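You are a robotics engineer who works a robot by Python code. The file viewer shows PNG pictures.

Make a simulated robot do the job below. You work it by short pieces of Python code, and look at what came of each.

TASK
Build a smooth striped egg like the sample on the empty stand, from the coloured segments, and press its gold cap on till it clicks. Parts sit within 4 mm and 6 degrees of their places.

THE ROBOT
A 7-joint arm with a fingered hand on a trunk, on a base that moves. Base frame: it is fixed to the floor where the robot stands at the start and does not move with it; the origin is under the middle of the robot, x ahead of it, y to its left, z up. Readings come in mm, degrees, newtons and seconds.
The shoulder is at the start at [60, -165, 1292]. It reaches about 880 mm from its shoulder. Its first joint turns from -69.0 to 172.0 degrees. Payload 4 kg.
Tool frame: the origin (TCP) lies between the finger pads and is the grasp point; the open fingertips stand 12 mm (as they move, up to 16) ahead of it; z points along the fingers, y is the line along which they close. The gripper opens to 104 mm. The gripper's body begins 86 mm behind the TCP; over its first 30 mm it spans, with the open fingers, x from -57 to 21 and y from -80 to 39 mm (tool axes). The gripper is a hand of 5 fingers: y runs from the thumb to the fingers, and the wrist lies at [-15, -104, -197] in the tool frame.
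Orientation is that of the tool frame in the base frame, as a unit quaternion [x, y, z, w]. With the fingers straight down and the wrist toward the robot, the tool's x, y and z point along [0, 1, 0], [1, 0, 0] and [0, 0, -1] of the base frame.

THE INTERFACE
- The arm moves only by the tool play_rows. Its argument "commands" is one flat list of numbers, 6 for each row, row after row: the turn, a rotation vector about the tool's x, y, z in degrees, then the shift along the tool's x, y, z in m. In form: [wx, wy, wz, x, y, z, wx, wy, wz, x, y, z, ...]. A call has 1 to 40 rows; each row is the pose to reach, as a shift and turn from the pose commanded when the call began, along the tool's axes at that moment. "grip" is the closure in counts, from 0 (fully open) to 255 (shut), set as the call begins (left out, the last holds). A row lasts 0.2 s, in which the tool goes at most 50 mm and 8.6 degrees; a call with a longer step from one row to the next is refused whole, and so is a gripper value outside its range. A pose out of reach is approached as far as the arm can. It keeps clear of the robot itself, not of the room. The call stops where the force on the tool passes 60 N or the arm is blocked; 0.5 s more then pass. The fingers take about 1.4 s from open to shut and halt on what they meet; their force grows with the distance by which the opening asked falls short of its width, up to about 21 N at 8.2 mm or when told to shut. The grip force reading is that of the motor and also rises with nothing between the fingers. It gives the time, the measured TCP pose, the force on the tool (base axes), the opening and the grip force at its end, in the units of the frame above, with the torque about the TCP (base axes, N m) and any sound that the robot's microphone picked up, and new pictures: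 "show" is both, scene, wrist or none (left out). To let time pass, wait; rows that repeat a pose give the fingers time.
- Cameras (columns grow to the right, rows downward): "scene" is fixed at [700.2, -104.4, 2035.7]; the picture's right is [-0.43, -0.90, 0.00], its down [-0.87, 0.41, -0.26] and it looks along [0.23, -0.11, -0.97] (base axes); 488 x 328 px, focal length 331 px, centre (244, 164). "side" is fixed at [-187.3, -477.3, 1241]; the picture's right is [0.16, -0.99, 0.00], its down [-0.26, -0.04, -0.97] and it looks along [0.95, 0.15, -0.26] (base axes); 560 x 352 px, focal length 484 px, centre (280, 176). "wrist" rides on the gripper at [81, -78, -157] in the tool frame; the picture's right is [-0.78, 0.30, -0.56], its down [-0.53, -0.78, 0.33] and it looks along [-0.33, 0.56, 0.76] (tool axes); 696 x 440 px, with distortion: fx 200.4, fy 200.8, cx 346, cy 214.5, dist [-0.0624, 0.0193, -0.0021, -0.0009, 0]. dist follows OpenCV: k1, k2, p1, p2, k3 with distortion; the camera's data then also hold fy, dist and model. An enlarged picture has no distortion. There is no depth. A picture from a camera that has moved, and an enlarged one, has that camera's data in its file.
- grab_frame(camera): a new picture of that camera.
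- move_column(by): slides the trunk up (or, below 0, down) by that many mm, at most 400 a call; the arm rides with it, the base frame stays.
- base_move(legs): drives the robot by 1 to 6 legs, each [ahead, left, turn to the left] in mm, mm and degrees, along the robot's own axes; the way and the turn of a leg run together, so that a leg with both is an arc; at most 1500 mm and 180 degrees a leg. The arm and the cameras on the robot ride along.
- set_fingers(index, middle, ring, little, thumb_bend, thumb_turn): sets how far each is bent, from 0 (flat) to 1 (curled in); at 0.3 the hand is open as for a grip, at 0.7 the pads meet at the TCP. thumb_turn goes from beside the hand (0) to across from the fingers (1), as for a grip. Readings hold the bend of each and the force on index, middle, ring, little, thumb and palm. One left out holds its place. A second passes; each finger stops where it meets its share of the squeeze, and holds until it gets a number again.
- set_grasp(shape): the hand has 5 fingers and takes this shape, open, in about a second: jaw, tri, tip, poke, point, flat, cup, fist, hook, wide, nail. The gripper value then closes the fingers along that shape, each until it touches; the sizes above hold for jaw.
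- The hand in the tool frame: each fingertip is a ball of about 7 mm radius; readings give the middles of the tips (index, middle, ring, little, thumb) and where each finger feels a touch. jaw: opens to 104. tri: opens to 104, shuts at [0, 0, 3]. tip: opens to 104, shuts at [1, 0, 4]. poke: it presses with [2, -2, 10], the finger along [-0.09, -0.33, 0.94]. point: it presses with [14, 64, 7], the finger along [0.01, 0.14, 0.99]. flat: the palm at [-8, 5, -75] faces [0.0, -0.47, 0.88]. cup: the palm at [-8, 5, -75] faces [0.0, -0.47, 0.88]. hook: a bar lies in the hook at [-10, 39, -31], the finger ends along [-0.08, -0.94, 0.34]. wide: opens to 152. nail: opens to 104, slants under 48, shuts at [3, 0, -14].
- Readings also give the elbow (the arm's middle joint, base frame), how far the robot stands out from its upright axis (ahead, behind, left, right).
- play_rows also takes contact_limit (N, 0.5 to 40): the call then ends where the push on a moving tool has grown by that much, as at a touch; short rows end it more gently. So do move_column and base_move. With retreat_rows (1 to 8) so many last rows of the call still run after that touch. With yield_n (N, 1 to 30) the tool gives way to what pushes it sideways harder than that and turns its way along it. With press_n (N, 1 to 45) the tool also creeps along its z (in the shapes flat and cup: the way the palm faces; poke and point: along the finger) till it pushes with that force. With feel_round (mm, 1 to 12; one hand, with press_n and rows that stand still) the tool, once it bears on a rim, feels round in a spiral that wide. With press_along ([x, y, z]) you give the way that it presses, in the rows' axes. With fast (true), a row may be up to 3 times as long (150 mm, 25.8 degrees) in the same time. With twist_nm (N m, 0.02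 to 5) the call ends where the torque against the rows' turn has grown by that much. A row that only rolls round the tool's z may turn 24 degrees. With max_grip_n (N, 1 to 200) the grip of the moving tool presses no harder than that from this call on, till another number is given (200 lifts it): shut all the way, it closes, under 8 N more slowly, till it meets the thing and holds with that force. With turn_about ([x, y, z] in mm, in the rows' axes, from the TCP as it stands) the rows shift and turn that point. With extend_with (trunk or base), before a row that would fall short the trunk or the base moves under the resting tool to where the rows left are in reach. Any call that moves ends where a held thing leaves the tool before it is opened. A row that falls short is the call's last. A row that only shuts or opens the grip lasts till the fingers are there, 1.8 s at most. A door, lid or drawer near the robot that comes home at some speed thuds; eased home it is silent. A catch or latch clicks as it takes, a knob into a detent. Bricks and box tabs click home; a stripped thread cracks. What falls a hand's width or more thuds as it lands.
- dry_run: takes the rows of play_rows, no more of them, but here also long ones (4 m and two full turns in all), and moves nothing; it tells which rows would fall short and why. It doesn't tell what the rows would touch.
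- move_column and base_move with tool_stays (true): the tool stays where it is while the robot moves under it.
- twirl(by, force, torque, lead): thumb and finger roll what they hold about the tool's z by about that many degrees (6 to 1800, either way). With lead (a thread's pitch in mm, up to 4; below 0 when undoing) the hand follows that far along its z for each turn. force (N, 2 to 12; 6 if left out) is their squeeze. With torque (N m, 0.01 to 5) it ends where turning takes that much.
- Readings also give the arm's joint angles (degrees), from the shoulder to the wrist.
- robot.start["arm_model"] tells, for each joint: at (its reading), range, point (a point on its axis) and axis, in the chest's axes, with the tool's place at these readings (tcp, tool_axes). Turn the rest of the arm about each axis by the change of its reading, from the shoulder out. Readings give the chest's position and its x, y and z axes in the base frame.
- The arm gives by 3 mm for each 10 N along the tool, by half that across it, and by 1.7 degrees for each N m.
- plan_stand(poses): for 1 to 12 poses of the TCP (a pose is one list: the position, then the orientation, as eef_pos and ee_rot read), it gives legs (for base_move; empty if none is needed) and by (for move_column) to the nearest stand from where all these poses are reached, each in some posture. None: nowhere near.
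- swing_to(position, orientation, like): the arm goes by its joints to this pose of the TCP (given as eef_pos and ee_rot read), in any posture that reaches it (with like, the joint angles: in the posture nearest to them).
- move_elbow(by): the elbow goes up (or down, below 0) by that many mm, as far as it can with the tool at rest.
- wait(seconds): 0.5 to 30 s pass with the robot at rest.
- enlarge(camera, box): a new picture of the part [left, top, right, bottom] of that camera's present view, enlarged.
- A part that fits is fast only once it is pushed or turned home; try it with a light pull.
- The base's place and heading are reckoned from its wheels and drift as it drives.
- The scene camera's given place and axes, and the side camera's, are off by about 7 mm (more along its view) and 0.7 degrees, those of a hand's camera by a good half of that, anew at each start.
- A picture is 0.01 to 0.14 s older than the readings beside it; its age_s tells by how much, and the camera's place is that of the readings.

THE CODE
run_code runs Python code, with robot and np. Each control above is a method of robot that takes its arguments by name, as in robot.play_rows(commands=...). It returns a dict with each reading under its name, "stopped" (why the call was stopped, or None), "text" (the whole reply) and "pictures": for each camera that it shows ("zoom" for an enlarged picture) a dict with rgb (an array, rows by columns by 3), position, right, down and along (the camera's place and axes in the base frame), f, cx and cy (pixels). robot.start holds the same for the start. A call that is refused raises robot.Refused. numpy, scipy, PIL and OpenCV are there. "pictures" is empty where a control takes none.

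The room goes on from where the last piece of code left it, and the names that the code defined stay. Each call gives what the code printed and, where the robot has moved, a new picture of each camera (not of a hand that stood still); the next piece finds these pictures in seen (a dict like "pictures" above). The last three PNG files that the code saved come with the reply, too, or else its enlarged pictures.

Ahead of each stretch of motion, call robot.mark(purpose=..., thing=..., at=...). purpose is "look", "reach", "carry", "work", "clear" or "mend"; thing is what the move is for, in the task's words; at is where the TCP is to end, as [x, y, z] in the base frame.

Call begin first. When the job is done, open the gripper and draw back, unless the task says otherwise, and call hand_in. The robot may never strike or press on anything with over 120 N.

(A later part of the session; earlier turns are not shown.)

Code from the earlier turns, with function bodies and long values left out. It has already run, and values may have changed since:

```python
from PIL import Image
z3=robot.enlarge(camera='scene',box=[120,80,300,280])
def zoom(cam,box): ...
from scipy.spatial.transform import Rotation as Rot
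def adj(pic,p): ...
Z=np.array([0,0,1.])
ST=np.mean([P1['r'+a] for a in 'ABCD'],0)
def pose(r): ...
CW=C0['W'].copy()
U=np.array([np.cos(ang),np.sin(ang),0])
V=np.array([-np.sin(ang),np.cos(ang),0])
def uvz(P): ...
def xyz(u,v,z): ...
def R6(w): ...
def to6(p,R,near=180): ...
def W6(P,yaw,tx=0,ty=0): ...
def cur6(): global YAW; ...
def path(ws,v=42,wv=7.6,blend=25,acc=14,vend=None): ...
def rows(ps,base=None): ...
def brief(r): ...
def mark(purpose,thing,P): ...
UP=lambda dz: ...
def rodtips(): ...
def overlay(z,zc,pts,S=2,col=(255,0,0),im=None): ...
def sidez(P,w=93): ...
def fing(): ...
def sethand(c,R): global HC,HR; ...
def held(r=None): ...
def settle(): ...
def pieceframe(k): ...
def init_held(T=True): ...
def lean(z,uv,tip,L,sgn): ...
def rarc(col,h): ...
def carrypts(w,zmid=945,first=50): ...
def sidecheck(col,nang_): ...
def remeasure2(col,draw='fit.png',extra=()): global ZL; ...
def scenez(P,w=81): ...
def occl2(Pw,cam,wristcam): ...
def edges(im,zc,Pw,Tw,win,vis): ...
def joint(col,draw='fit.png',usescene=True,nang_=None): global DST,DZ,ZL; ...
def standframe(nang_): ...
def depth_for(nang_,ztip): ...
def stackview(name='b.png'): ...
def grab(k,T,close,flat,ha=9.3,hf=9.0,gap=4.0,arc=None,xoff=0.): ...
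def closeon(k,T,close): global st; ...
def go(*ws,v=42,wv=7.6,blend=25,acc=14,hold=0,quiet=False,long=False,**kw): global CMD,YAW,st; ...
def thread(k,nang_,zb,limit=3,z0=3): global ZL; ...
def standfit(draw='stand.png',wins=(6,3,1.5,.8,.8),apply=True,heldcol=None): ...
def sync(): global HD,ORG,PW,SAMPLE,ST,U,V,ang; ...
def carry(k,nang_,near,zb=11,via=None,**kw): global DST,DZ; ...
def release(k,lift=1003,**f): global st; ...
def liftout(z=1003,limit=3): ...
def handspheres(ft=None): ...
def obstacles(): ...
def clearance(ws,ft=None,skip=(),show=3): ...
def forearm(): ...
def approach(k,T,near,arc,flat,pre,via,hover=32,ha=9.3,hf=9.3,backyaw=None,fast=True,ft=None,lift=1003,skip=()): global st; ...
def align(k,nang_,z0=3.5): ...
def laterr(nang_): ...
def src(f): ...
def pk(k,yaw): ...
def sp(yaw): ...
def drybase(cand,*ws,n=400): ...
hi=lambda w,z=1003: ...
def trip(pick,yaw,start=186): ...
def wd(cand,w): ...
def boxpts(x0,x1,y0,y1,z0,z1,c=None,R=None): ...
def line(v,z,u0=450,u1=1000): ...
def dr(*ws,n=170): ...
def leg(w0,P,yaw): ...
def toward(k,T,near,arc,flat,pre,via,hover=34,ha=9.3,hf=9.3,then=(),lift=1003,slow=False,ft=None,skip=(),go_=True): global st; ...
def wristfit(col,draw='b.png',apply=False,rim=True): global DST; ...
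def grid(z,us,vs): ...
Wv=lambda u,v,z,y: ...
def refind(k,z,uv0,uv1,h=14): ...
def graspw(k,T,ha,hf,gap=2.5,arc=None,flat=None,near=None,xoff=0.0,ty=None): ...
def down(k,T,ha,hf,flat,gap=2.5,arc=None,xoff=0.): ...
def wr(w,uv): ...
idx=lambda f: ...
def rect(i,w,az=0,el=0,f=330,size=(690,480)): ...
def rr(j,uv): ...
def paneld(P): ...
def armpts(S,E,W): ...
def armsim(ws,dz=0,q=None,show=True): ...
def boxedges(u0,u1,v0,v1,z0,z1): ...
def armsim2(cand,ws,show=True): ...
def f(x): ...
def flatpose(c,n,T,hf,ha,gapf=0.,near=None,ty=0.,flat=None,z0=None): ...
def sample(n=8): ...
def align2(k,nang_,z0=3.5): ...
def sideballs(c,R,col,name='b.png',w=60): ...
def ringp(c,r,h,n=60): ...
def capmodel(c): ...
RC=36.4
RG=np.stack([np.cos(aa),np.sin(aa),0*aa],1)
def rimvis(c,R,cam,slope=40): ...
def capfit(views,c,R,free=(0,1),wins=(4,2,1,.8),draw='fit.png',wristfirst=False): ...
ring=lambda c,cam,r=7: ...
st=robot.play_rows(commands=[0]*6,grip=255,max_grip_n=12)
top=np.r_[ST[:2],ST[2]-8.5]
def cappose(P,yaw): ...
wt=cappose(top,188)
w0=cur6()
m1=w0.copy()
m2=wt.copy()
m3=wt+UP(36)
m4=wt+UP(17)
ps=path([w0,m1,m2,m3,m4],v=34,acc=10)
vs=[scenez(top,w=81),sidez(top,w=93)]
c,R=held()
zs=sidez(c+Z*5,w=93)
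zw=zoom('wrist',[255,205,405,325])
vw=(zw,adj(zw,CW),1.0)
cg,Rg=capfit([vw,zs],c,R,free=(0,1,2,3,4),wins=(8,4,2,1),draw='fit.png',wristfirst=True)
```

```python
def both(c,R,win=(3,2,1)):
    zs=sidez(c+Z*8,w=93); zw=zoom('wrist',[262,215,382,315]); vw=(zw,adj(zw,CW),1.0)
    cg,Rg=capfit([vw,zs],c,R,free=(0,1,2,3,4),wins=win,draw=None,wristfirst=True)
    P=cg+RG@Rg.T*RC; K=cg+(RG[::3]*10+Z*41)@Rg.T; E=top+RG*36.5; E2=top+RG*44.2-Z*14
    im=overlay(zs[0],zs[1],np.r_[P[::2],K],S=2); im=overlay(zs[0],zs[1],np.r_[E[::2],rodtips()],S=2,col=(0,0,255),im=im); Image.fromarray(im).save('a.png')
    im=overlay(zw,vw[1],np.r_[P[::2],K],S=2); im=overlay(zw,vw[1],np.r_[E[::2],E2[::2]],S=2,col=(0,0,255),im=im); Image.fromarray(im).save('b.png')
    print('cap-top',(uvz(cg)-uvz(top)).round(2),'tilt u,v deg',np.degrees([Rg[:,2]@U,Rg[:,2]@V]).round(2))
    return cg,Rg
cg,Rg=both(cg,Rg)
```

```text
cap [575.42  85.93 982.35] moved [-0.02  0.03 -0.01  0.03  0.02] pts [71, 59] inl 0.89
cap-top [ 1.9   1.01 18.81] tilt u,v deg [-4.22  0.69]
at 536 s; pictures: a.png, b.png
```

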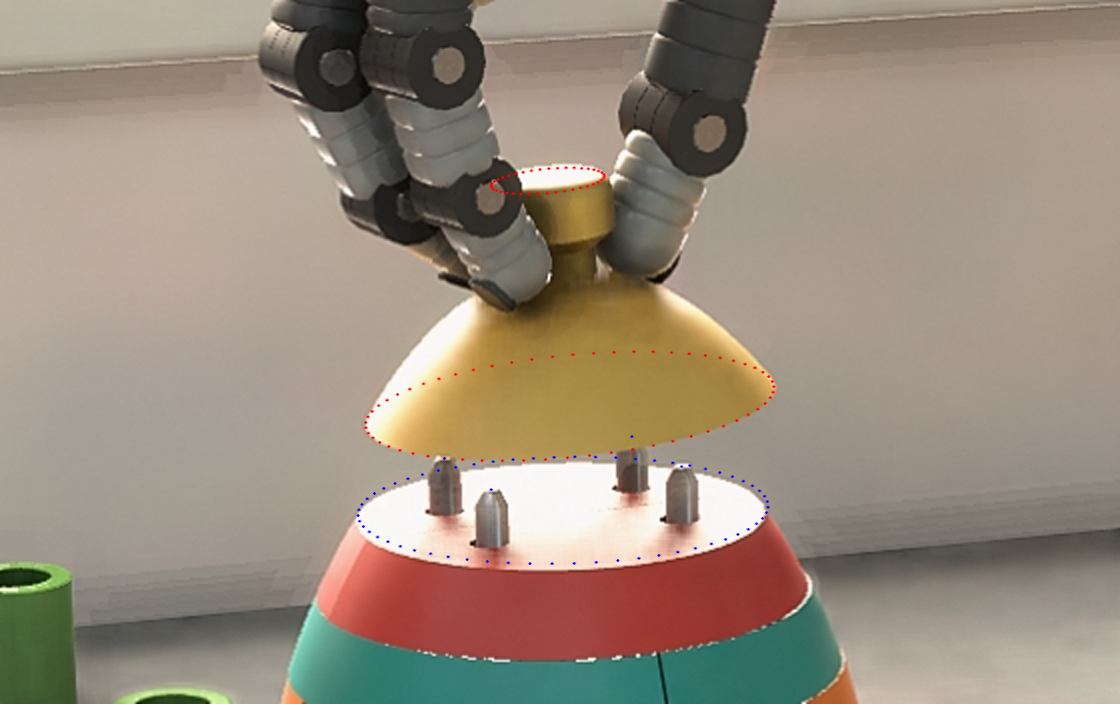

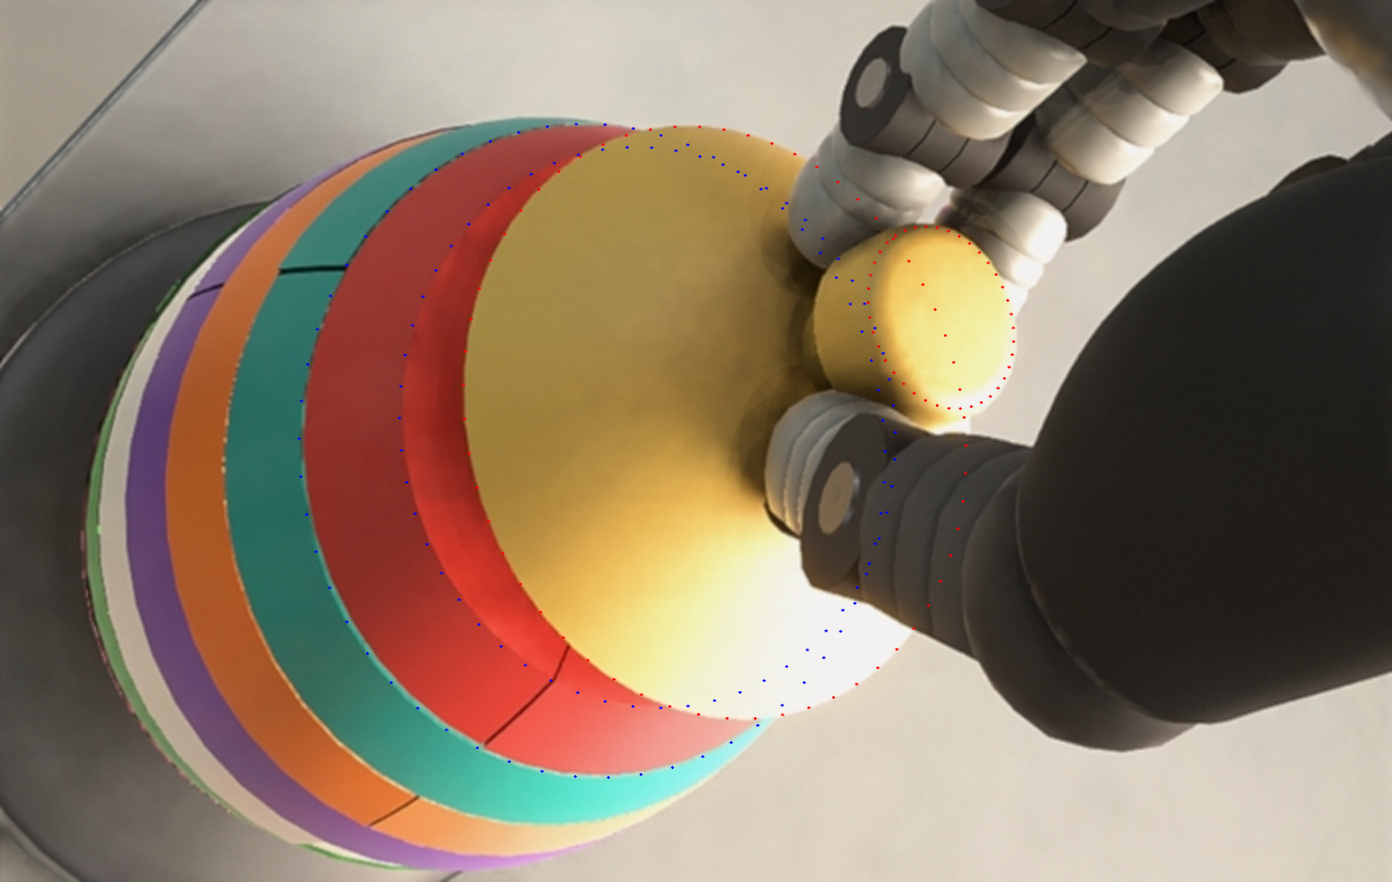

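```python
top[2]=962.6
sethand(cg,Rg); wt=cappose(top,188); print(wt)
mark('carry','gold cap',wt)
go(wt+UP(13),v=8); settle(); brief(st); fing()
cg,Rg=both(*held(),win=(8,4,2,1))
```

```text
[ 801.43 -221.35  993.15  188.     -5.32   -1.49]
t 536.5 stopped None uvz [ 573.21   83.27 1006.8 ] yaw/tilt [188.04  -5.46  -1.75] F [0.7, -0.9, -0.1] T [0.02, -0.02, 0.02] w 11.6 ff [4.2, 8.5, 0.0, 0.0, 11.4, 0.1] q [104.  42. -91. 130.  95. -48.   9.] elbow [1005.  167. 1190.]
    ['touch: [[6.5, 8.4, 2.6], [-6.2, 9.7, 4.6], -, -, [0.3, -13.0, 2.1]]', "joints allow a turn about the tool's z of: [190.0, -190.0]", 'stops so far: 1']
t 536.5 stopped None uvz [ 574.49   84.89 1006.4 ] yaw/tilt [188.14  -5.46  -1.69] F [0.7, -0.9, -0.1] T [0.02, -0.02, 0.02] w 11.6 ff [4.2, 8.5, 0.0, 0.0, 11.4, 0.1] q [104.  42. -91. 130.  95. -48.   9.] elbow [1005.  167. 1190.]
    ['touch: [[6.5, 8.4, 2.6], [-6.2, 9.7, 4.6], -, -, [0.3, -13.0, 2.1]]', "joints allow a turn about the tool's z of: [190.0, -190.0]", 'stops so far: 1']
536.5 bend [0.66, 0.66, 1.0, 1.0, 0.63, 1.0] ix [9.2, 10.7, 4.4] th [0.7, -15.7, 3.0] ff [4.2, 8.5, 0.0, 0.0, 11.4, 0.1] 12.8 [[6.5, 8.4, 2.6], [-6.2, 9.7, 4.6], None, None, [0.3, -13.0, 2.1]]
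cap [572.61  83.83 975.51] moved [-0.05  0.19 -0.33  0.29  0.24] pts [71, 61] inl 0.89
cap-top [-0.91 -1.08 12.91] tilt u,v deg [ 0.54 -0.11]
at 537 s; pictures: scene, wrist, side, a.png, b.png
```

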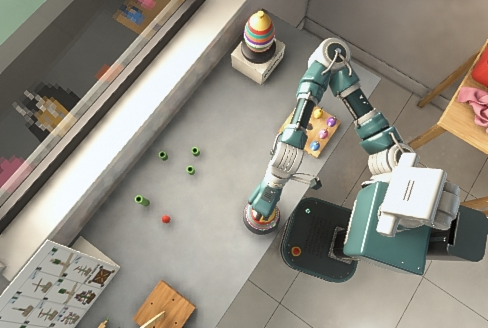

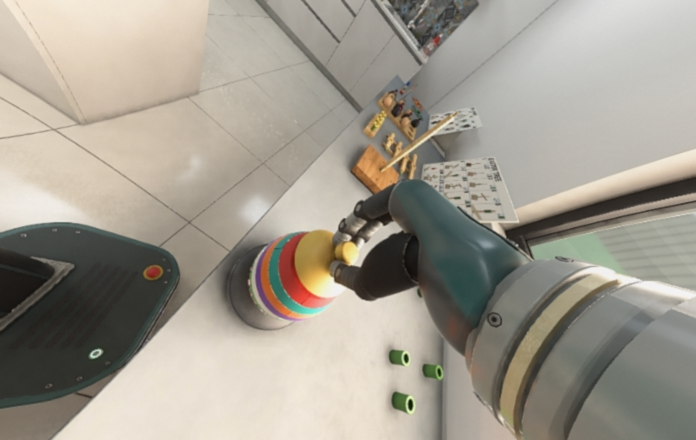

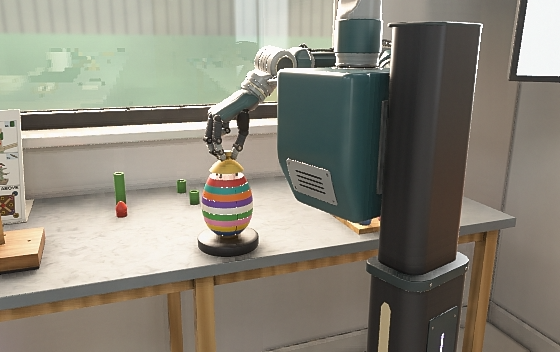

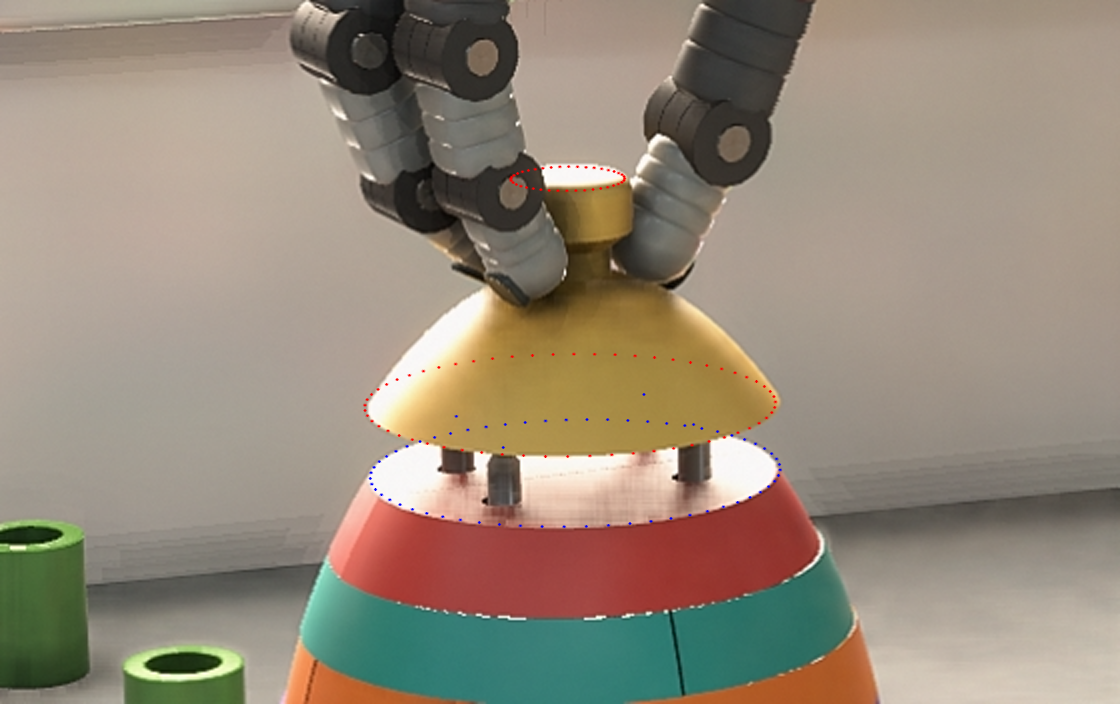

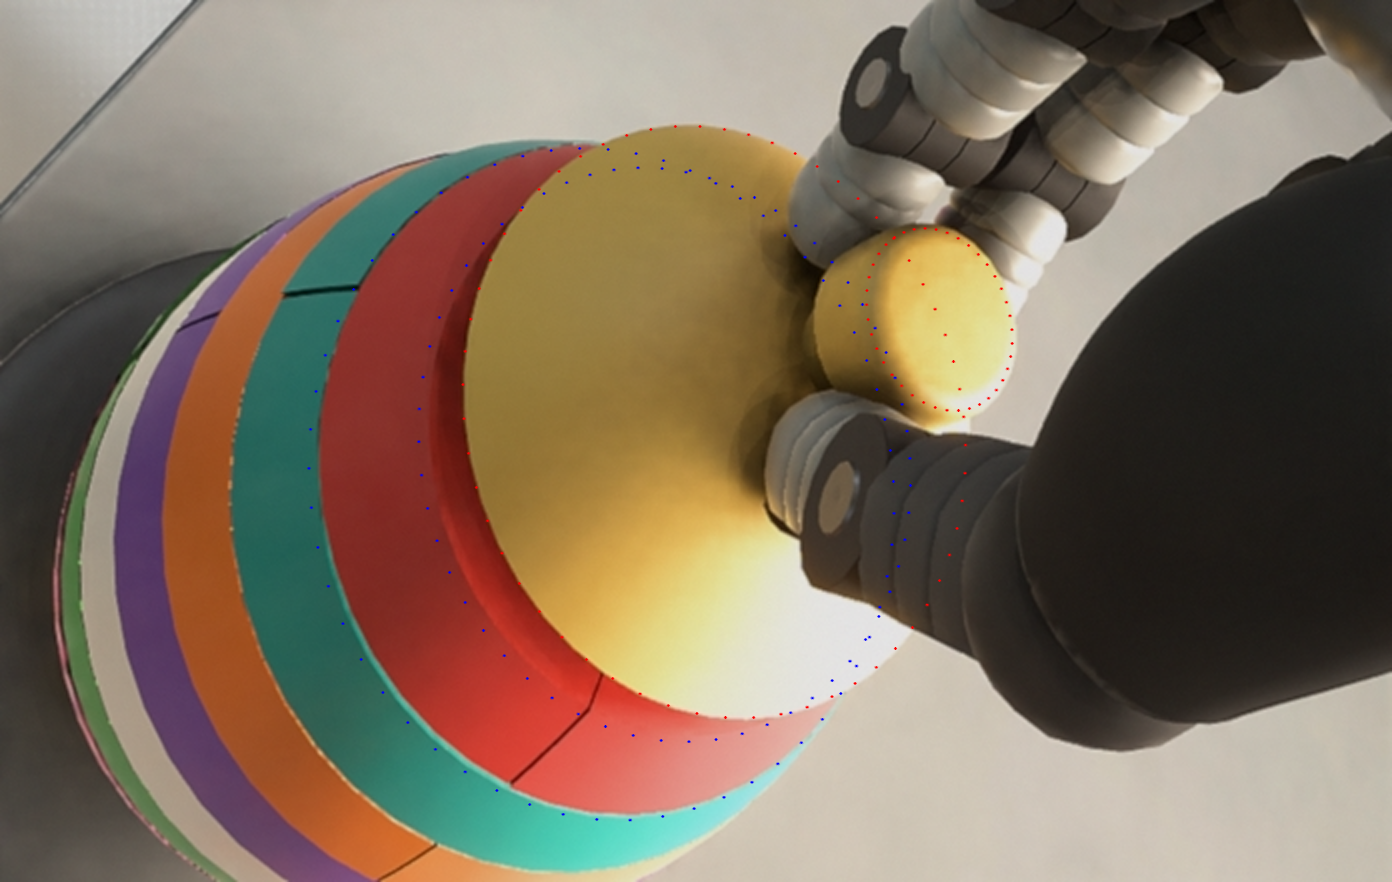

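```python
w0=cur6(); d=np.r_[0.7*U+1.7*V,0,0,0]
go(w0+d-UP(2.5),w0+d-UP(15),v=2.5,blend=1.5,contact_limit=3); settle(); brief(st); fing()
sethand_old=(HC.copy(),HR.copy())
cg,Rg=both(*held(),win=(8,4,2,1))
```

```text
t 538.6 stopped stopped in row 7: the force on the tool changed by as much as was asked; the commanded pose now lies on the row's line, as far along as the tool got uvz [573.45  85.9  997.  ] yaw/tilt [188.04  -5.42  -1.86] F [-0.8, 0.5, 0.4] T [0.04, -0.05, 0.0] w 12.8 ff [6.0, 11.3, 0.0, 0.0, 9.9, 0.1] q [103.  43. -92. 130.  94. -47.   9.] elbow [1007.  171. 1189.]
    ['touch: [[5.1, 9.3, 0.6], [-5.3, 8.9, 7.6], -, -, [1.0, -12.2, 1.1]]', "joints allow a turn about the tool's z of: [140.0, -190.0]", 'stops so far: 1', "stopped in row 7: the force on the tool changed by as much as was asked; the commanded pose now lies on the row's line, as far along as the tool got"]
t 538.6 stopped stopped in row 7: the force on the tool changed by as much as was asked; the commanded pose now lies on the row's line, as far along as the tool got uvz [575.47  86.68 994.83] yaw/tilt [188.22  -5.43  -1.68] F [-0.8, 0.5, 0.4] T [0.04, -0.05, 0.0] w 12.8 ff [6.0, 11.3, 0.0, 0.0, 9.9, 0.1] q [103.  43. -92. 130.  94. -47.   9.] elbow [1007.  171. 1189.]
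    ['touch: [[5.1, 9.3, 0.6], [-5.3, 8.9, 7.6], -, -, [1.0, -12.2, 1.1]]', "joints allow a turn about the tool's z of: [140.0, -190.0]", 'stops so far: 1', "stopped in row 7: the force on the tool changed by as much as was asked; the commanded pose now lies on the row's line, as far along as the tool got"]
538.6 bend [0.67, 0.66, 1.0, 1.0, 0.64, 1.0] ix [8.6, 12.8, 4.4] th [0.8, -16.8, 3.1] ff [6.0, 11.3, 0.0, 0.0, 9.9, 0.1] 9.2 [[5.1, 9.3, 0.6], [-5.3, 8.9, 7.6], None, None, [1.0, -12.2, 1.1]]
cap [573.79  83.89 965.14] moved [-1.45 -0.82  0.86 -0.51  1.92] pts [69, 59] inl 0.95
cap-top [ 0.27 -1.03  2.54] tilt u,v deg [0.65 1.75]
at 539 s; pictures: scene, wrist, side, a.png, b.png
```

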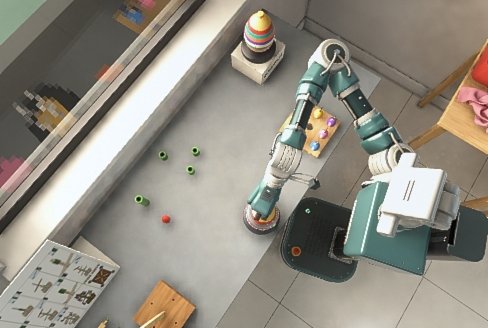

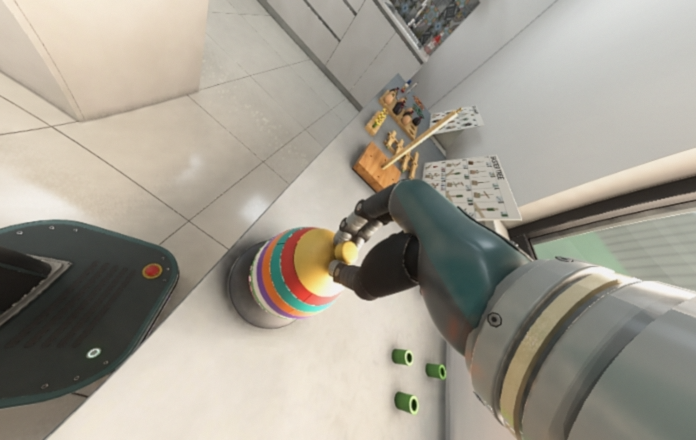

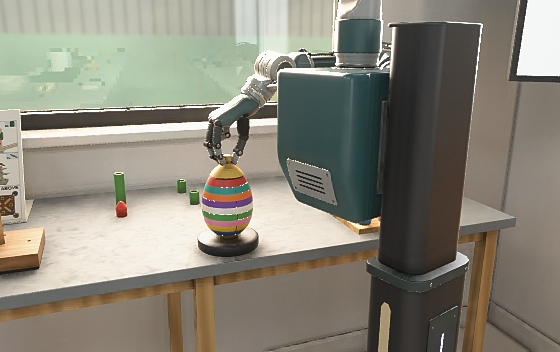

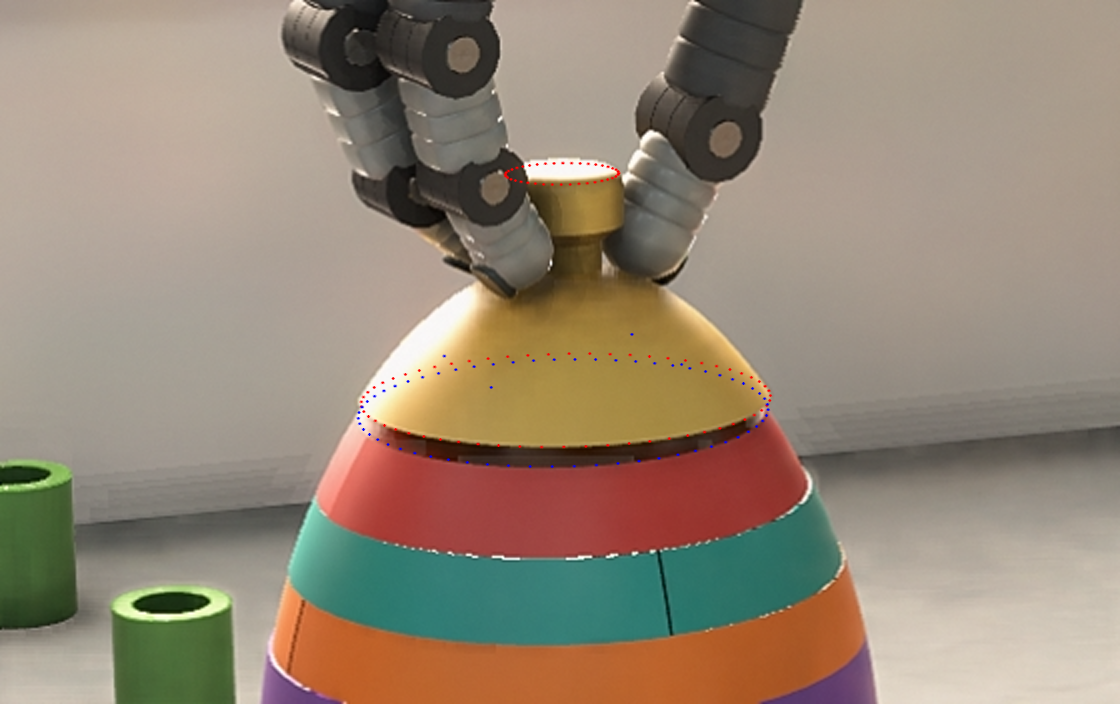

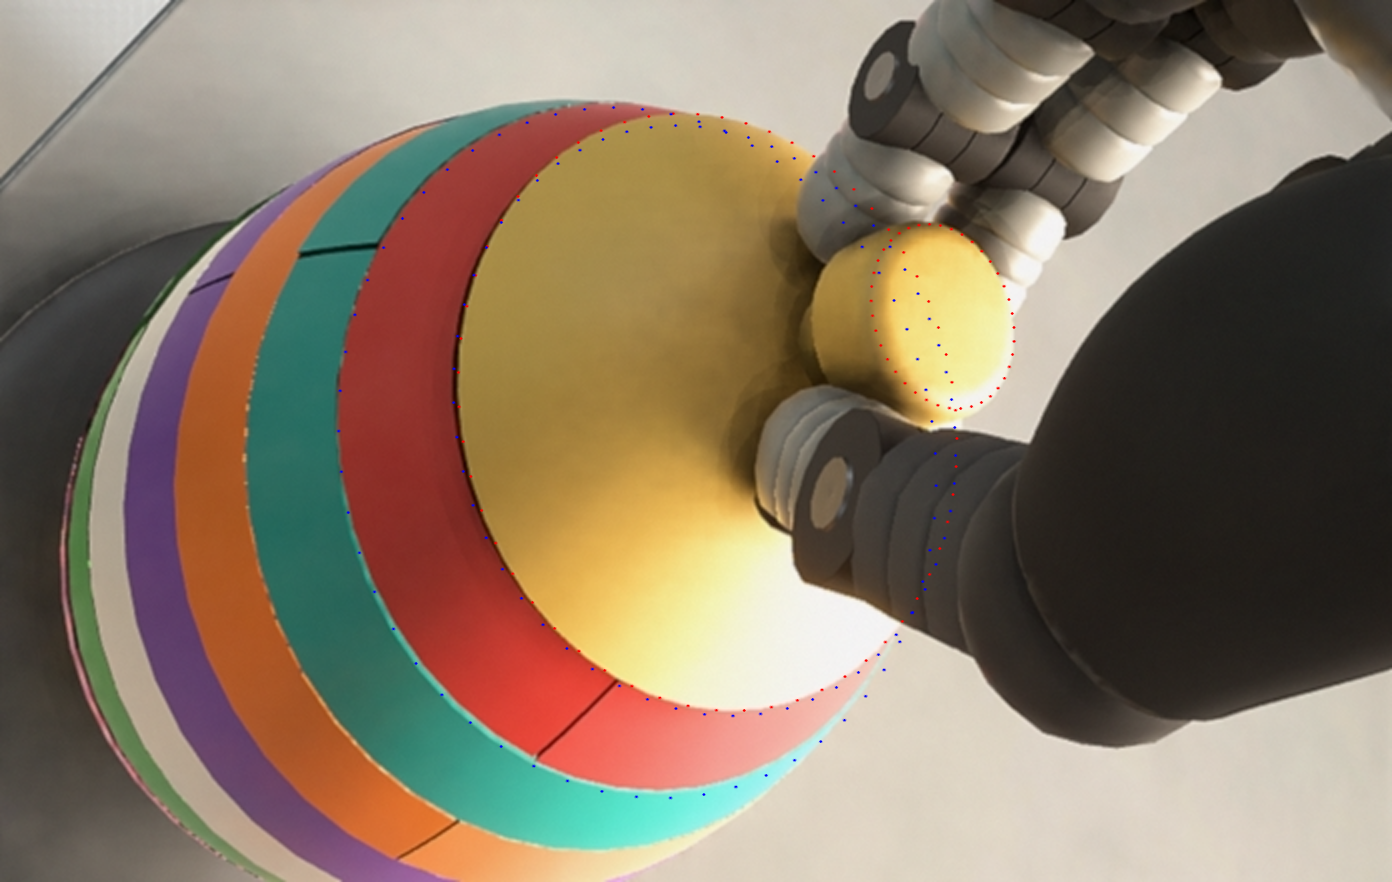

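```python
w0=cur6(); mark('work','gold cap',w0-UP(3))
p,Rt=pose(st); dn=Rt.T@(-Z)
st=robot.play_rows(commands=[0]*6*9,press_n=18,press_along=[float(x) for x in dn]); CMD=None
print(st['text']); settle(); brief(st)
cg,Rg=both(cg-Z*1.5,np.eye(3),win=(6,4,2,1))
```

```text
time: 540.5
eef_pos: [799.7, -219.7, 994.8]
ee_rot: [-0.324, 0.945, 0.05, 0.001]
force: [-0.8, -2.4, 18.2]
mean force: [-0.42, -1.55, 14.79]
torque: [-0.19, -0.2, -0.08]
width: 13.5
finger_force: 12.1
shape: tri
bend: [0.67, 0.66, 1.0, 1.0, 0.63, 1.0]
finger forces: [6.3, 13.7, 0.0, 0.0, 23.6, 0.0]
fingertips: [[8.3, 11.9, 4.4], [-9.6, 12.3, 4.1], [-25.1, -5.2, -66.2], [-37.2, -5.8, -70.2], [0.8, -16.8, 3.1]]
touch: [[6.3, 8.2, 1.4], [-4.9, 8.4, 7.5], -, -, [-0.7, -16.4, 9.2]]
joint angles: [102.3, 42.4, -92.1, 130.5, 92.6, -47.2, 9.3]
elbow: [1087.5, -551.2, 1184.3]
joints allow a turn about the tool's z of: [140.0, -190.0]
trunk travel left (down, up): [-624.0, 286.0]
robot x, y, heading: [595.4, -519.3, 46.9]
stands out: [423.0, 240.0, 240.0, 447.0]
chest position: [597.5, -526.2, 1129.3]
chest axes: [[0.6848, 0.7288, -0.0005], [-0.7288, 0.6848, 0.0025], [0.0021, -0.0014, 1.0]]
heard: snap
stops so far: 1
t 540.5 stopped None uvz [574.22  87.32 993.66] yaw/tilt [188.13  -5.37  -2.02] F [-0.8, -2.4, 18.2] T [-0.19, -0.2, -0.08] w 13.5 ff [6.3, 13.7, 0.0, 0.0, 23.6, 0.0] q [102.  42. -92. 130.  93. -47.   9.] elbow [1004.  170. 1184.]
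    ['mean force: [-0.42, -1.55, 14.79]', 'touch: [[6.3, 8.2, 1.4], [-4.9, 8.4, 7.5], -, -, [-0.7, -16.4, 9.2]]', "joints allow a turn about the tool's z of: [140.0, -190.0]", 'heard: snap', 'stops so far: 1']
cap [571.83  86.02 963.58] moved [ 0.88  2.76 -0.07  1.36 -0.17] pts [70, 55] inl 0.85
cap-top [-1.69  1.11  0.98] tilt u,v deg [ 1.1  -0.82]
at 541 s; pictures: scene, wrist, side, a.png, b.png
```

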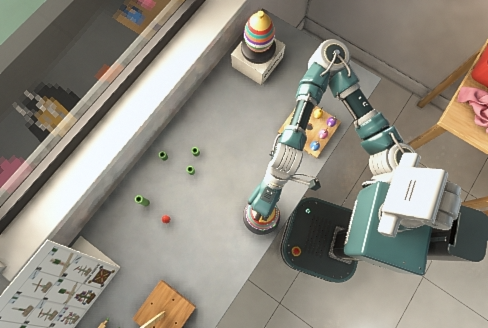

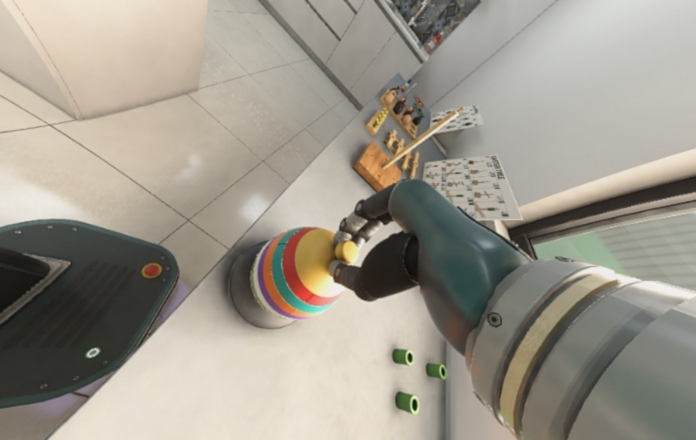

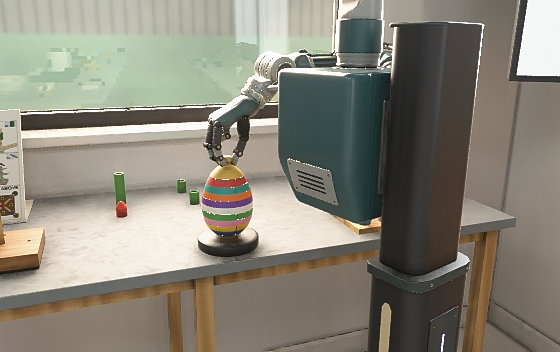

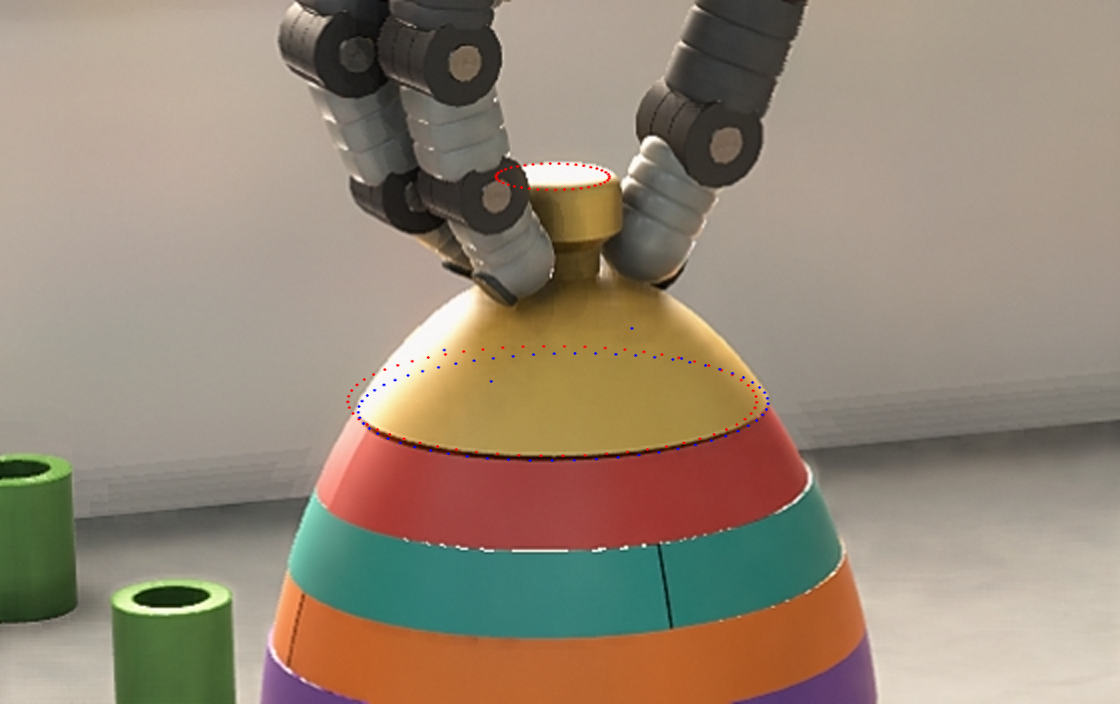

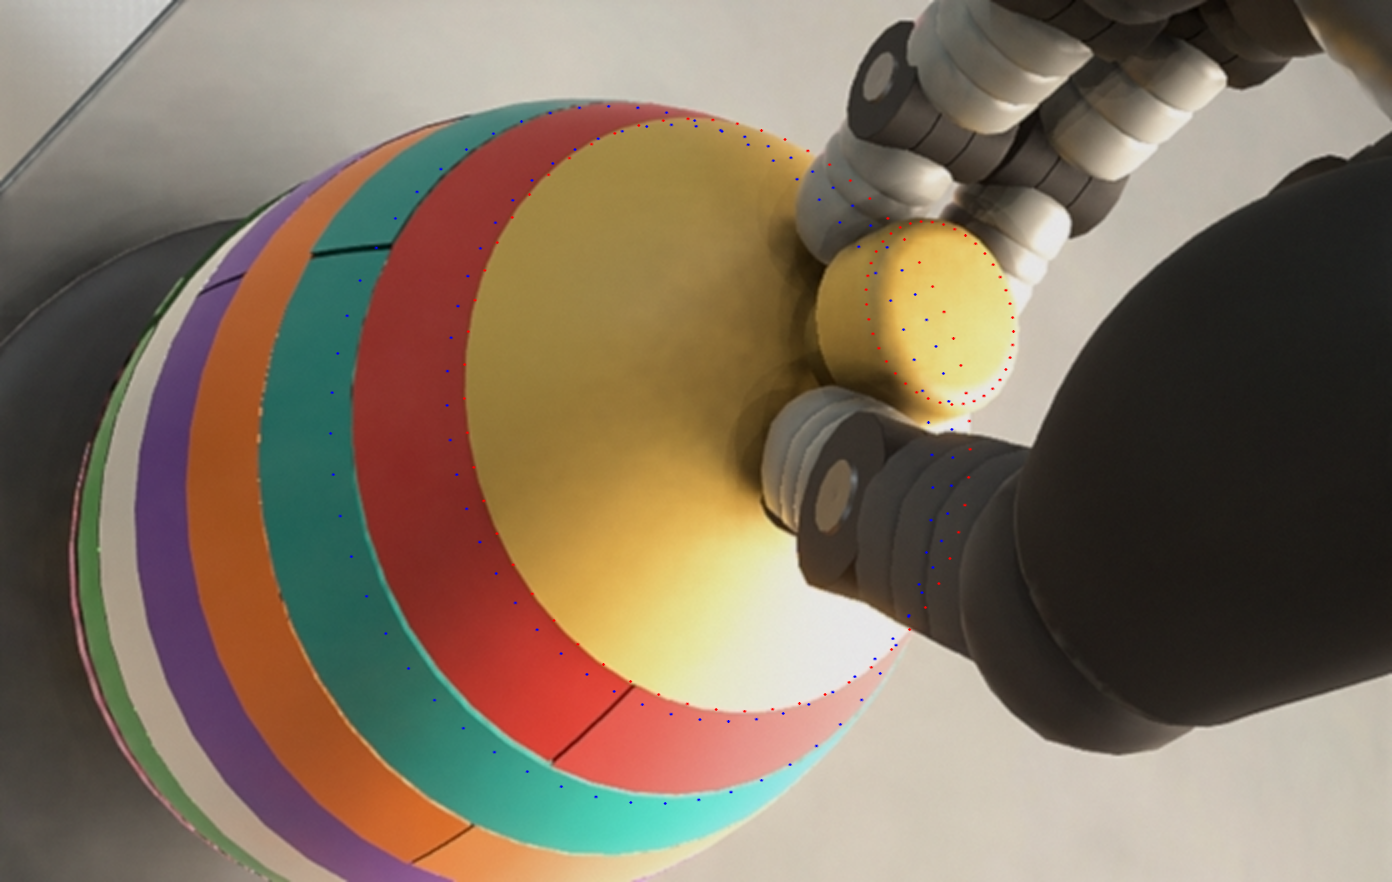

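```python
p,Rt=pose(st); up=Rt.T@Z
mark('work','gold cap',p+Z*1.5)
def uprows(ds): return [float(x) for d in ds for x in np.r_[0,0,0,up*d/1000]]
st=robot.play_rows(commands=uprows([2,4,5.2,5.2,5.2])); brief(st)
if st['mean force'][2]>-1.5:
    st=robot.play_rows(commands=uprows(np.arange(1,9)*0.6),contact_limit=2.5); brief(st)
settle(); CMD=None
zs=sidez(top+Z*8,w=93); Image.fromarray(zs[0]['rgb']).resize((1120,704),Image.BICUBIC).save('a.png')
zs=sidez(top-Z*120,w=110); Image.fromarray(zs[0]['rgb']).save('b.png')
```

```text
t 541.6 stopped None uvz [572.7   85.41 995.  ] yaw/tilt [188.04  -5.28  -1.93] F [-0.6, -0.6, 8.0] T [-0.11, -0.14, -0.04] w 13.5 ff [6.4, 10.6, 0.0, 0.0, 16.8, 0.0] q [102.  42. -92. 130.  93. -47.   9.] elbow [1004.  170. 1184.]
    ['mean force: [-1.69, -1.76, 7.8]', 'touch: [[6.1, 9.0, 1.6], [-5.6, 9.0, 6.6], -, -, [-1.3, -16.2, 7.1]]', "joints allow a turn about the tool's z of: [140.0, -190.0]", 'stops so far: 1']
t 543.6 stopped stopped in row 7: the force on the tool changed by as much as was asked; the commanded pose now lies on the row's line, as far along as the tool got uvz [573.57  85.72 995.9 ] yaw/tilt [188.04  -5.31  -1.82] F [-0.2, 2.2, 0.4] T [0.0, -0.06, -0.02] w 10.9 ff [6.5, 11.2, 0.0, 0.1, 12.1, 0.0] q [102.  43. -92. 131.  93. -48.   9.] elbow [1005.  169. 1186.]
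    ['touch: [[6.8, 9.2, 1.9], [-4.7, 9.9, 7.3], -, -, [-0.2, -12.9, 4.2]]', "joints allow a turn about the tool's z of: [140.0, -190.0]", 'stops so far: 1', "stopped in row 7: the force on the tool changed by as much as was asked; the commanded pose now lies on the row's line, as far along as the tool got"]
at 544 s; pictures: scene, wrist, side, a.png, b.png
```

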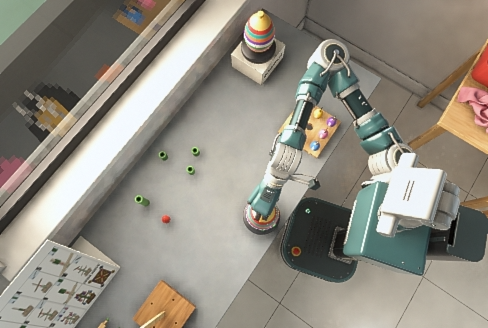

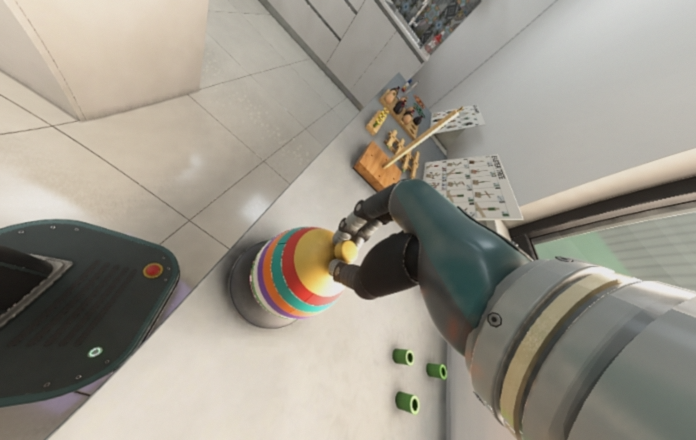

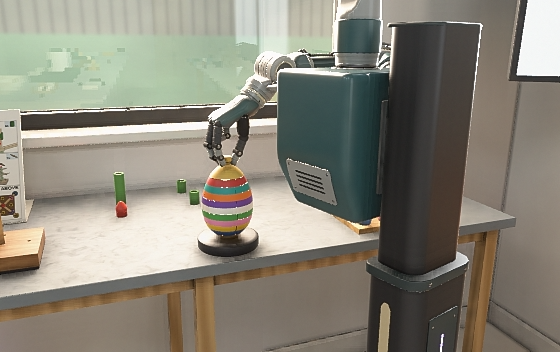

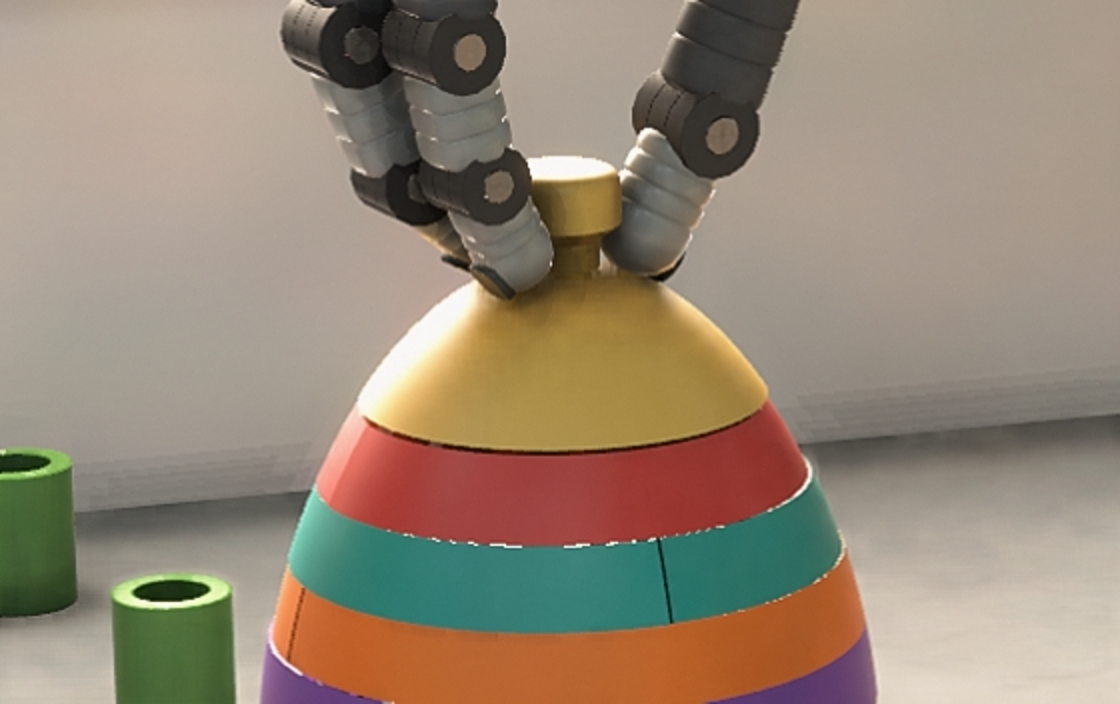

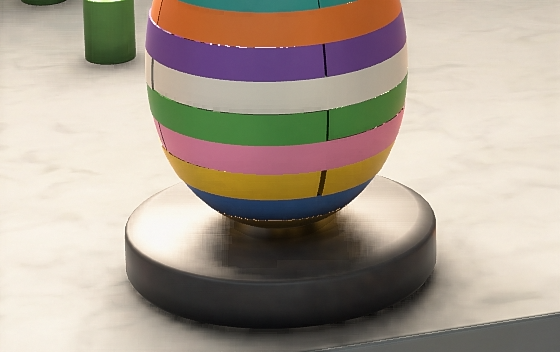

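```python
st=robot.play_rows(commands=uprows([1,2,2,2,2])); brief(st)
settle(); CMD=None
zs=sidez(top+Z*8,w=93); Image.fromarray(zs[0]['rgb']).resize((1120,704),Image.BICUBIC).save('a.png')
zs=sidez(top-Z*120,w=110); Image.fromarray(zs[0]['rgb']).save('b.png')
```

```text
t 544.7 stopped None uvz [573.57  85.72 996.  ] yaw/tilt [188.04  -5.31  -1.82] F [-1.7, 2.5, -4.3] T [0.05, -0.03, 0.0] w 11.4 ff [6.9, 10.1, 0.0, 0.1, 10.6, 0.0] q [102.  43. -92. 131.  93. -48.   9.] elbow [1006.  170. 1184.]
    ['mean force: [-1.93, 1.65, -4.49]', 'touch: [[6.4, 9.1, 1.8], [-5.7, 9.1, 6.3], -, -, [0.6, -10.6, 1.7]]', "joints allow a turn about the tool's z of: [140.0, -190.0]", 'stops so far: 1']
at 545 s; pictures: scene, wrist, side, a.png, b.png
```

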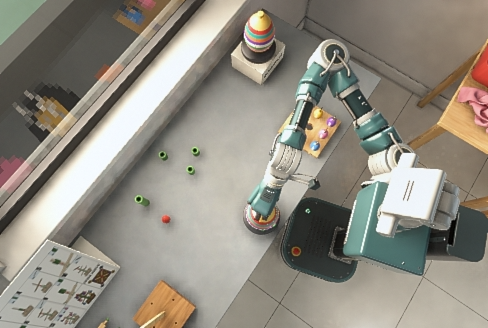

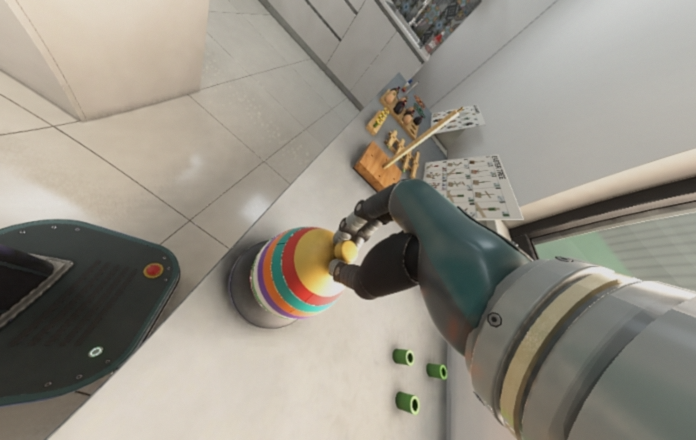

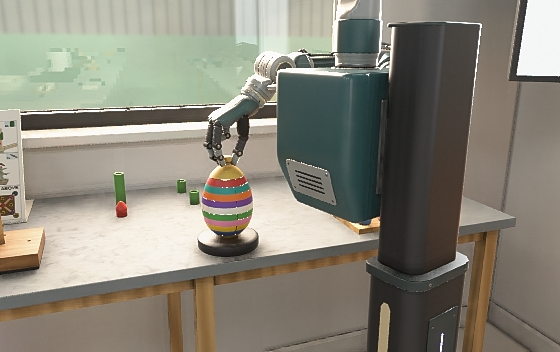

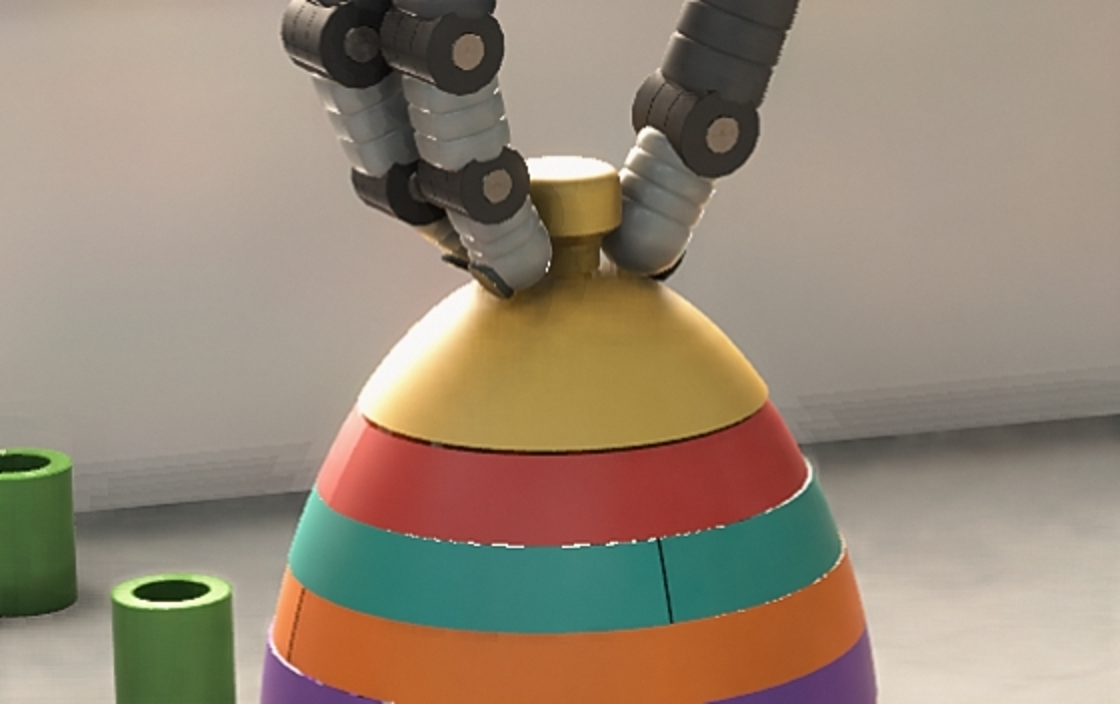

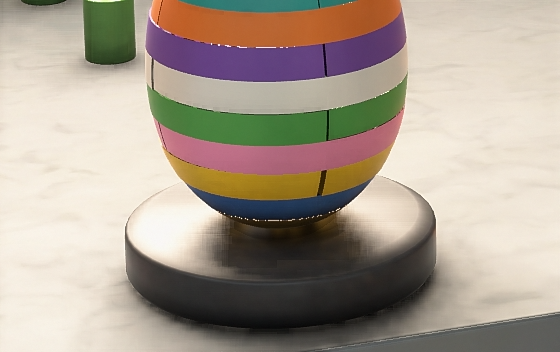

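```python
w0=cur6(); w1=w0+UP(55); w2=W6(xyz(480,185,1085),188)
print(dr(w1,w2))
mark('clear','gold cap',w2)
ps=np.r_[np.tile(w0-UP(1),(3,1)),path([w0,w1,w2],v=34,acc=10)]
st=robot.play_rows(commands=rows(ps),grip=0); CMD=None; brief(st)
z1=sidez(top-Z*55,w=190); Image.fromarray(z1[0]['rgb']).resize((1120,704),Image.BICUBIC).save('a.png')
z2=scenez(top-Z*30,w=81); Image.fromarray(z2[0]['rgb']).resize((976,656),Image.BICUBIC).save('b.png')
z3=scenez(xyz(1097,463,1000),w=110); Image.fromarray(z3[0]['rgb']).resize((976,656),Image.BICUBIC).save('c.png')
```

```text
every row is in reach
t 547.7 stopped None uvz [ 478.16  183.71 1087.5 ] yaw/tilt [188.11  -0.25  -0.33] F [-1.2, 0.9, -0.8] T [0.0, 0.0, 0.0] w 97.0 ff [0.0, 0.1, 0.0, 0.0, 0.0, 0.0] q [106.  23. -85.  94. 111. -64.  -9.] elbow [ 896.  191. 1220.]
    ["joints allow a turn about the tool's z of: [190.0, -90.0]", 'stops so far: 1']
Traceback (most recent call last):
  File "code248", line 8, in <module>
    z3=scenez(xyz(1097,463,1000),w=110); Image.fromarray(z3[0]['rgb']).resize((976,656),Image.BICUBIC).save('c.png')
  File "code72", line 3, in scenez
    c=proj(SC(robot.start['pictures']['scene']),P); z=zoom('scene',[c[0]-w/2,c[1]-w/3,c[0]+w/2,c[1]+w/3]); return (z,SC(z),1.0)
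                                                      ~~~~^^^^^^^^^^^^^^^^^^^^^^^^^^^^^^^^^^^^^^^^^^^^^^^
  File "code2", line 5, in zoom
    r=robot.enlarge(camera=cam,box=[int(b) for b in box]); return r['pictures']['zoom']
Refused: -5 is not a number from 0 to 328
at 549 s; pictures: scene, wrist, side, a.png, b.png
```

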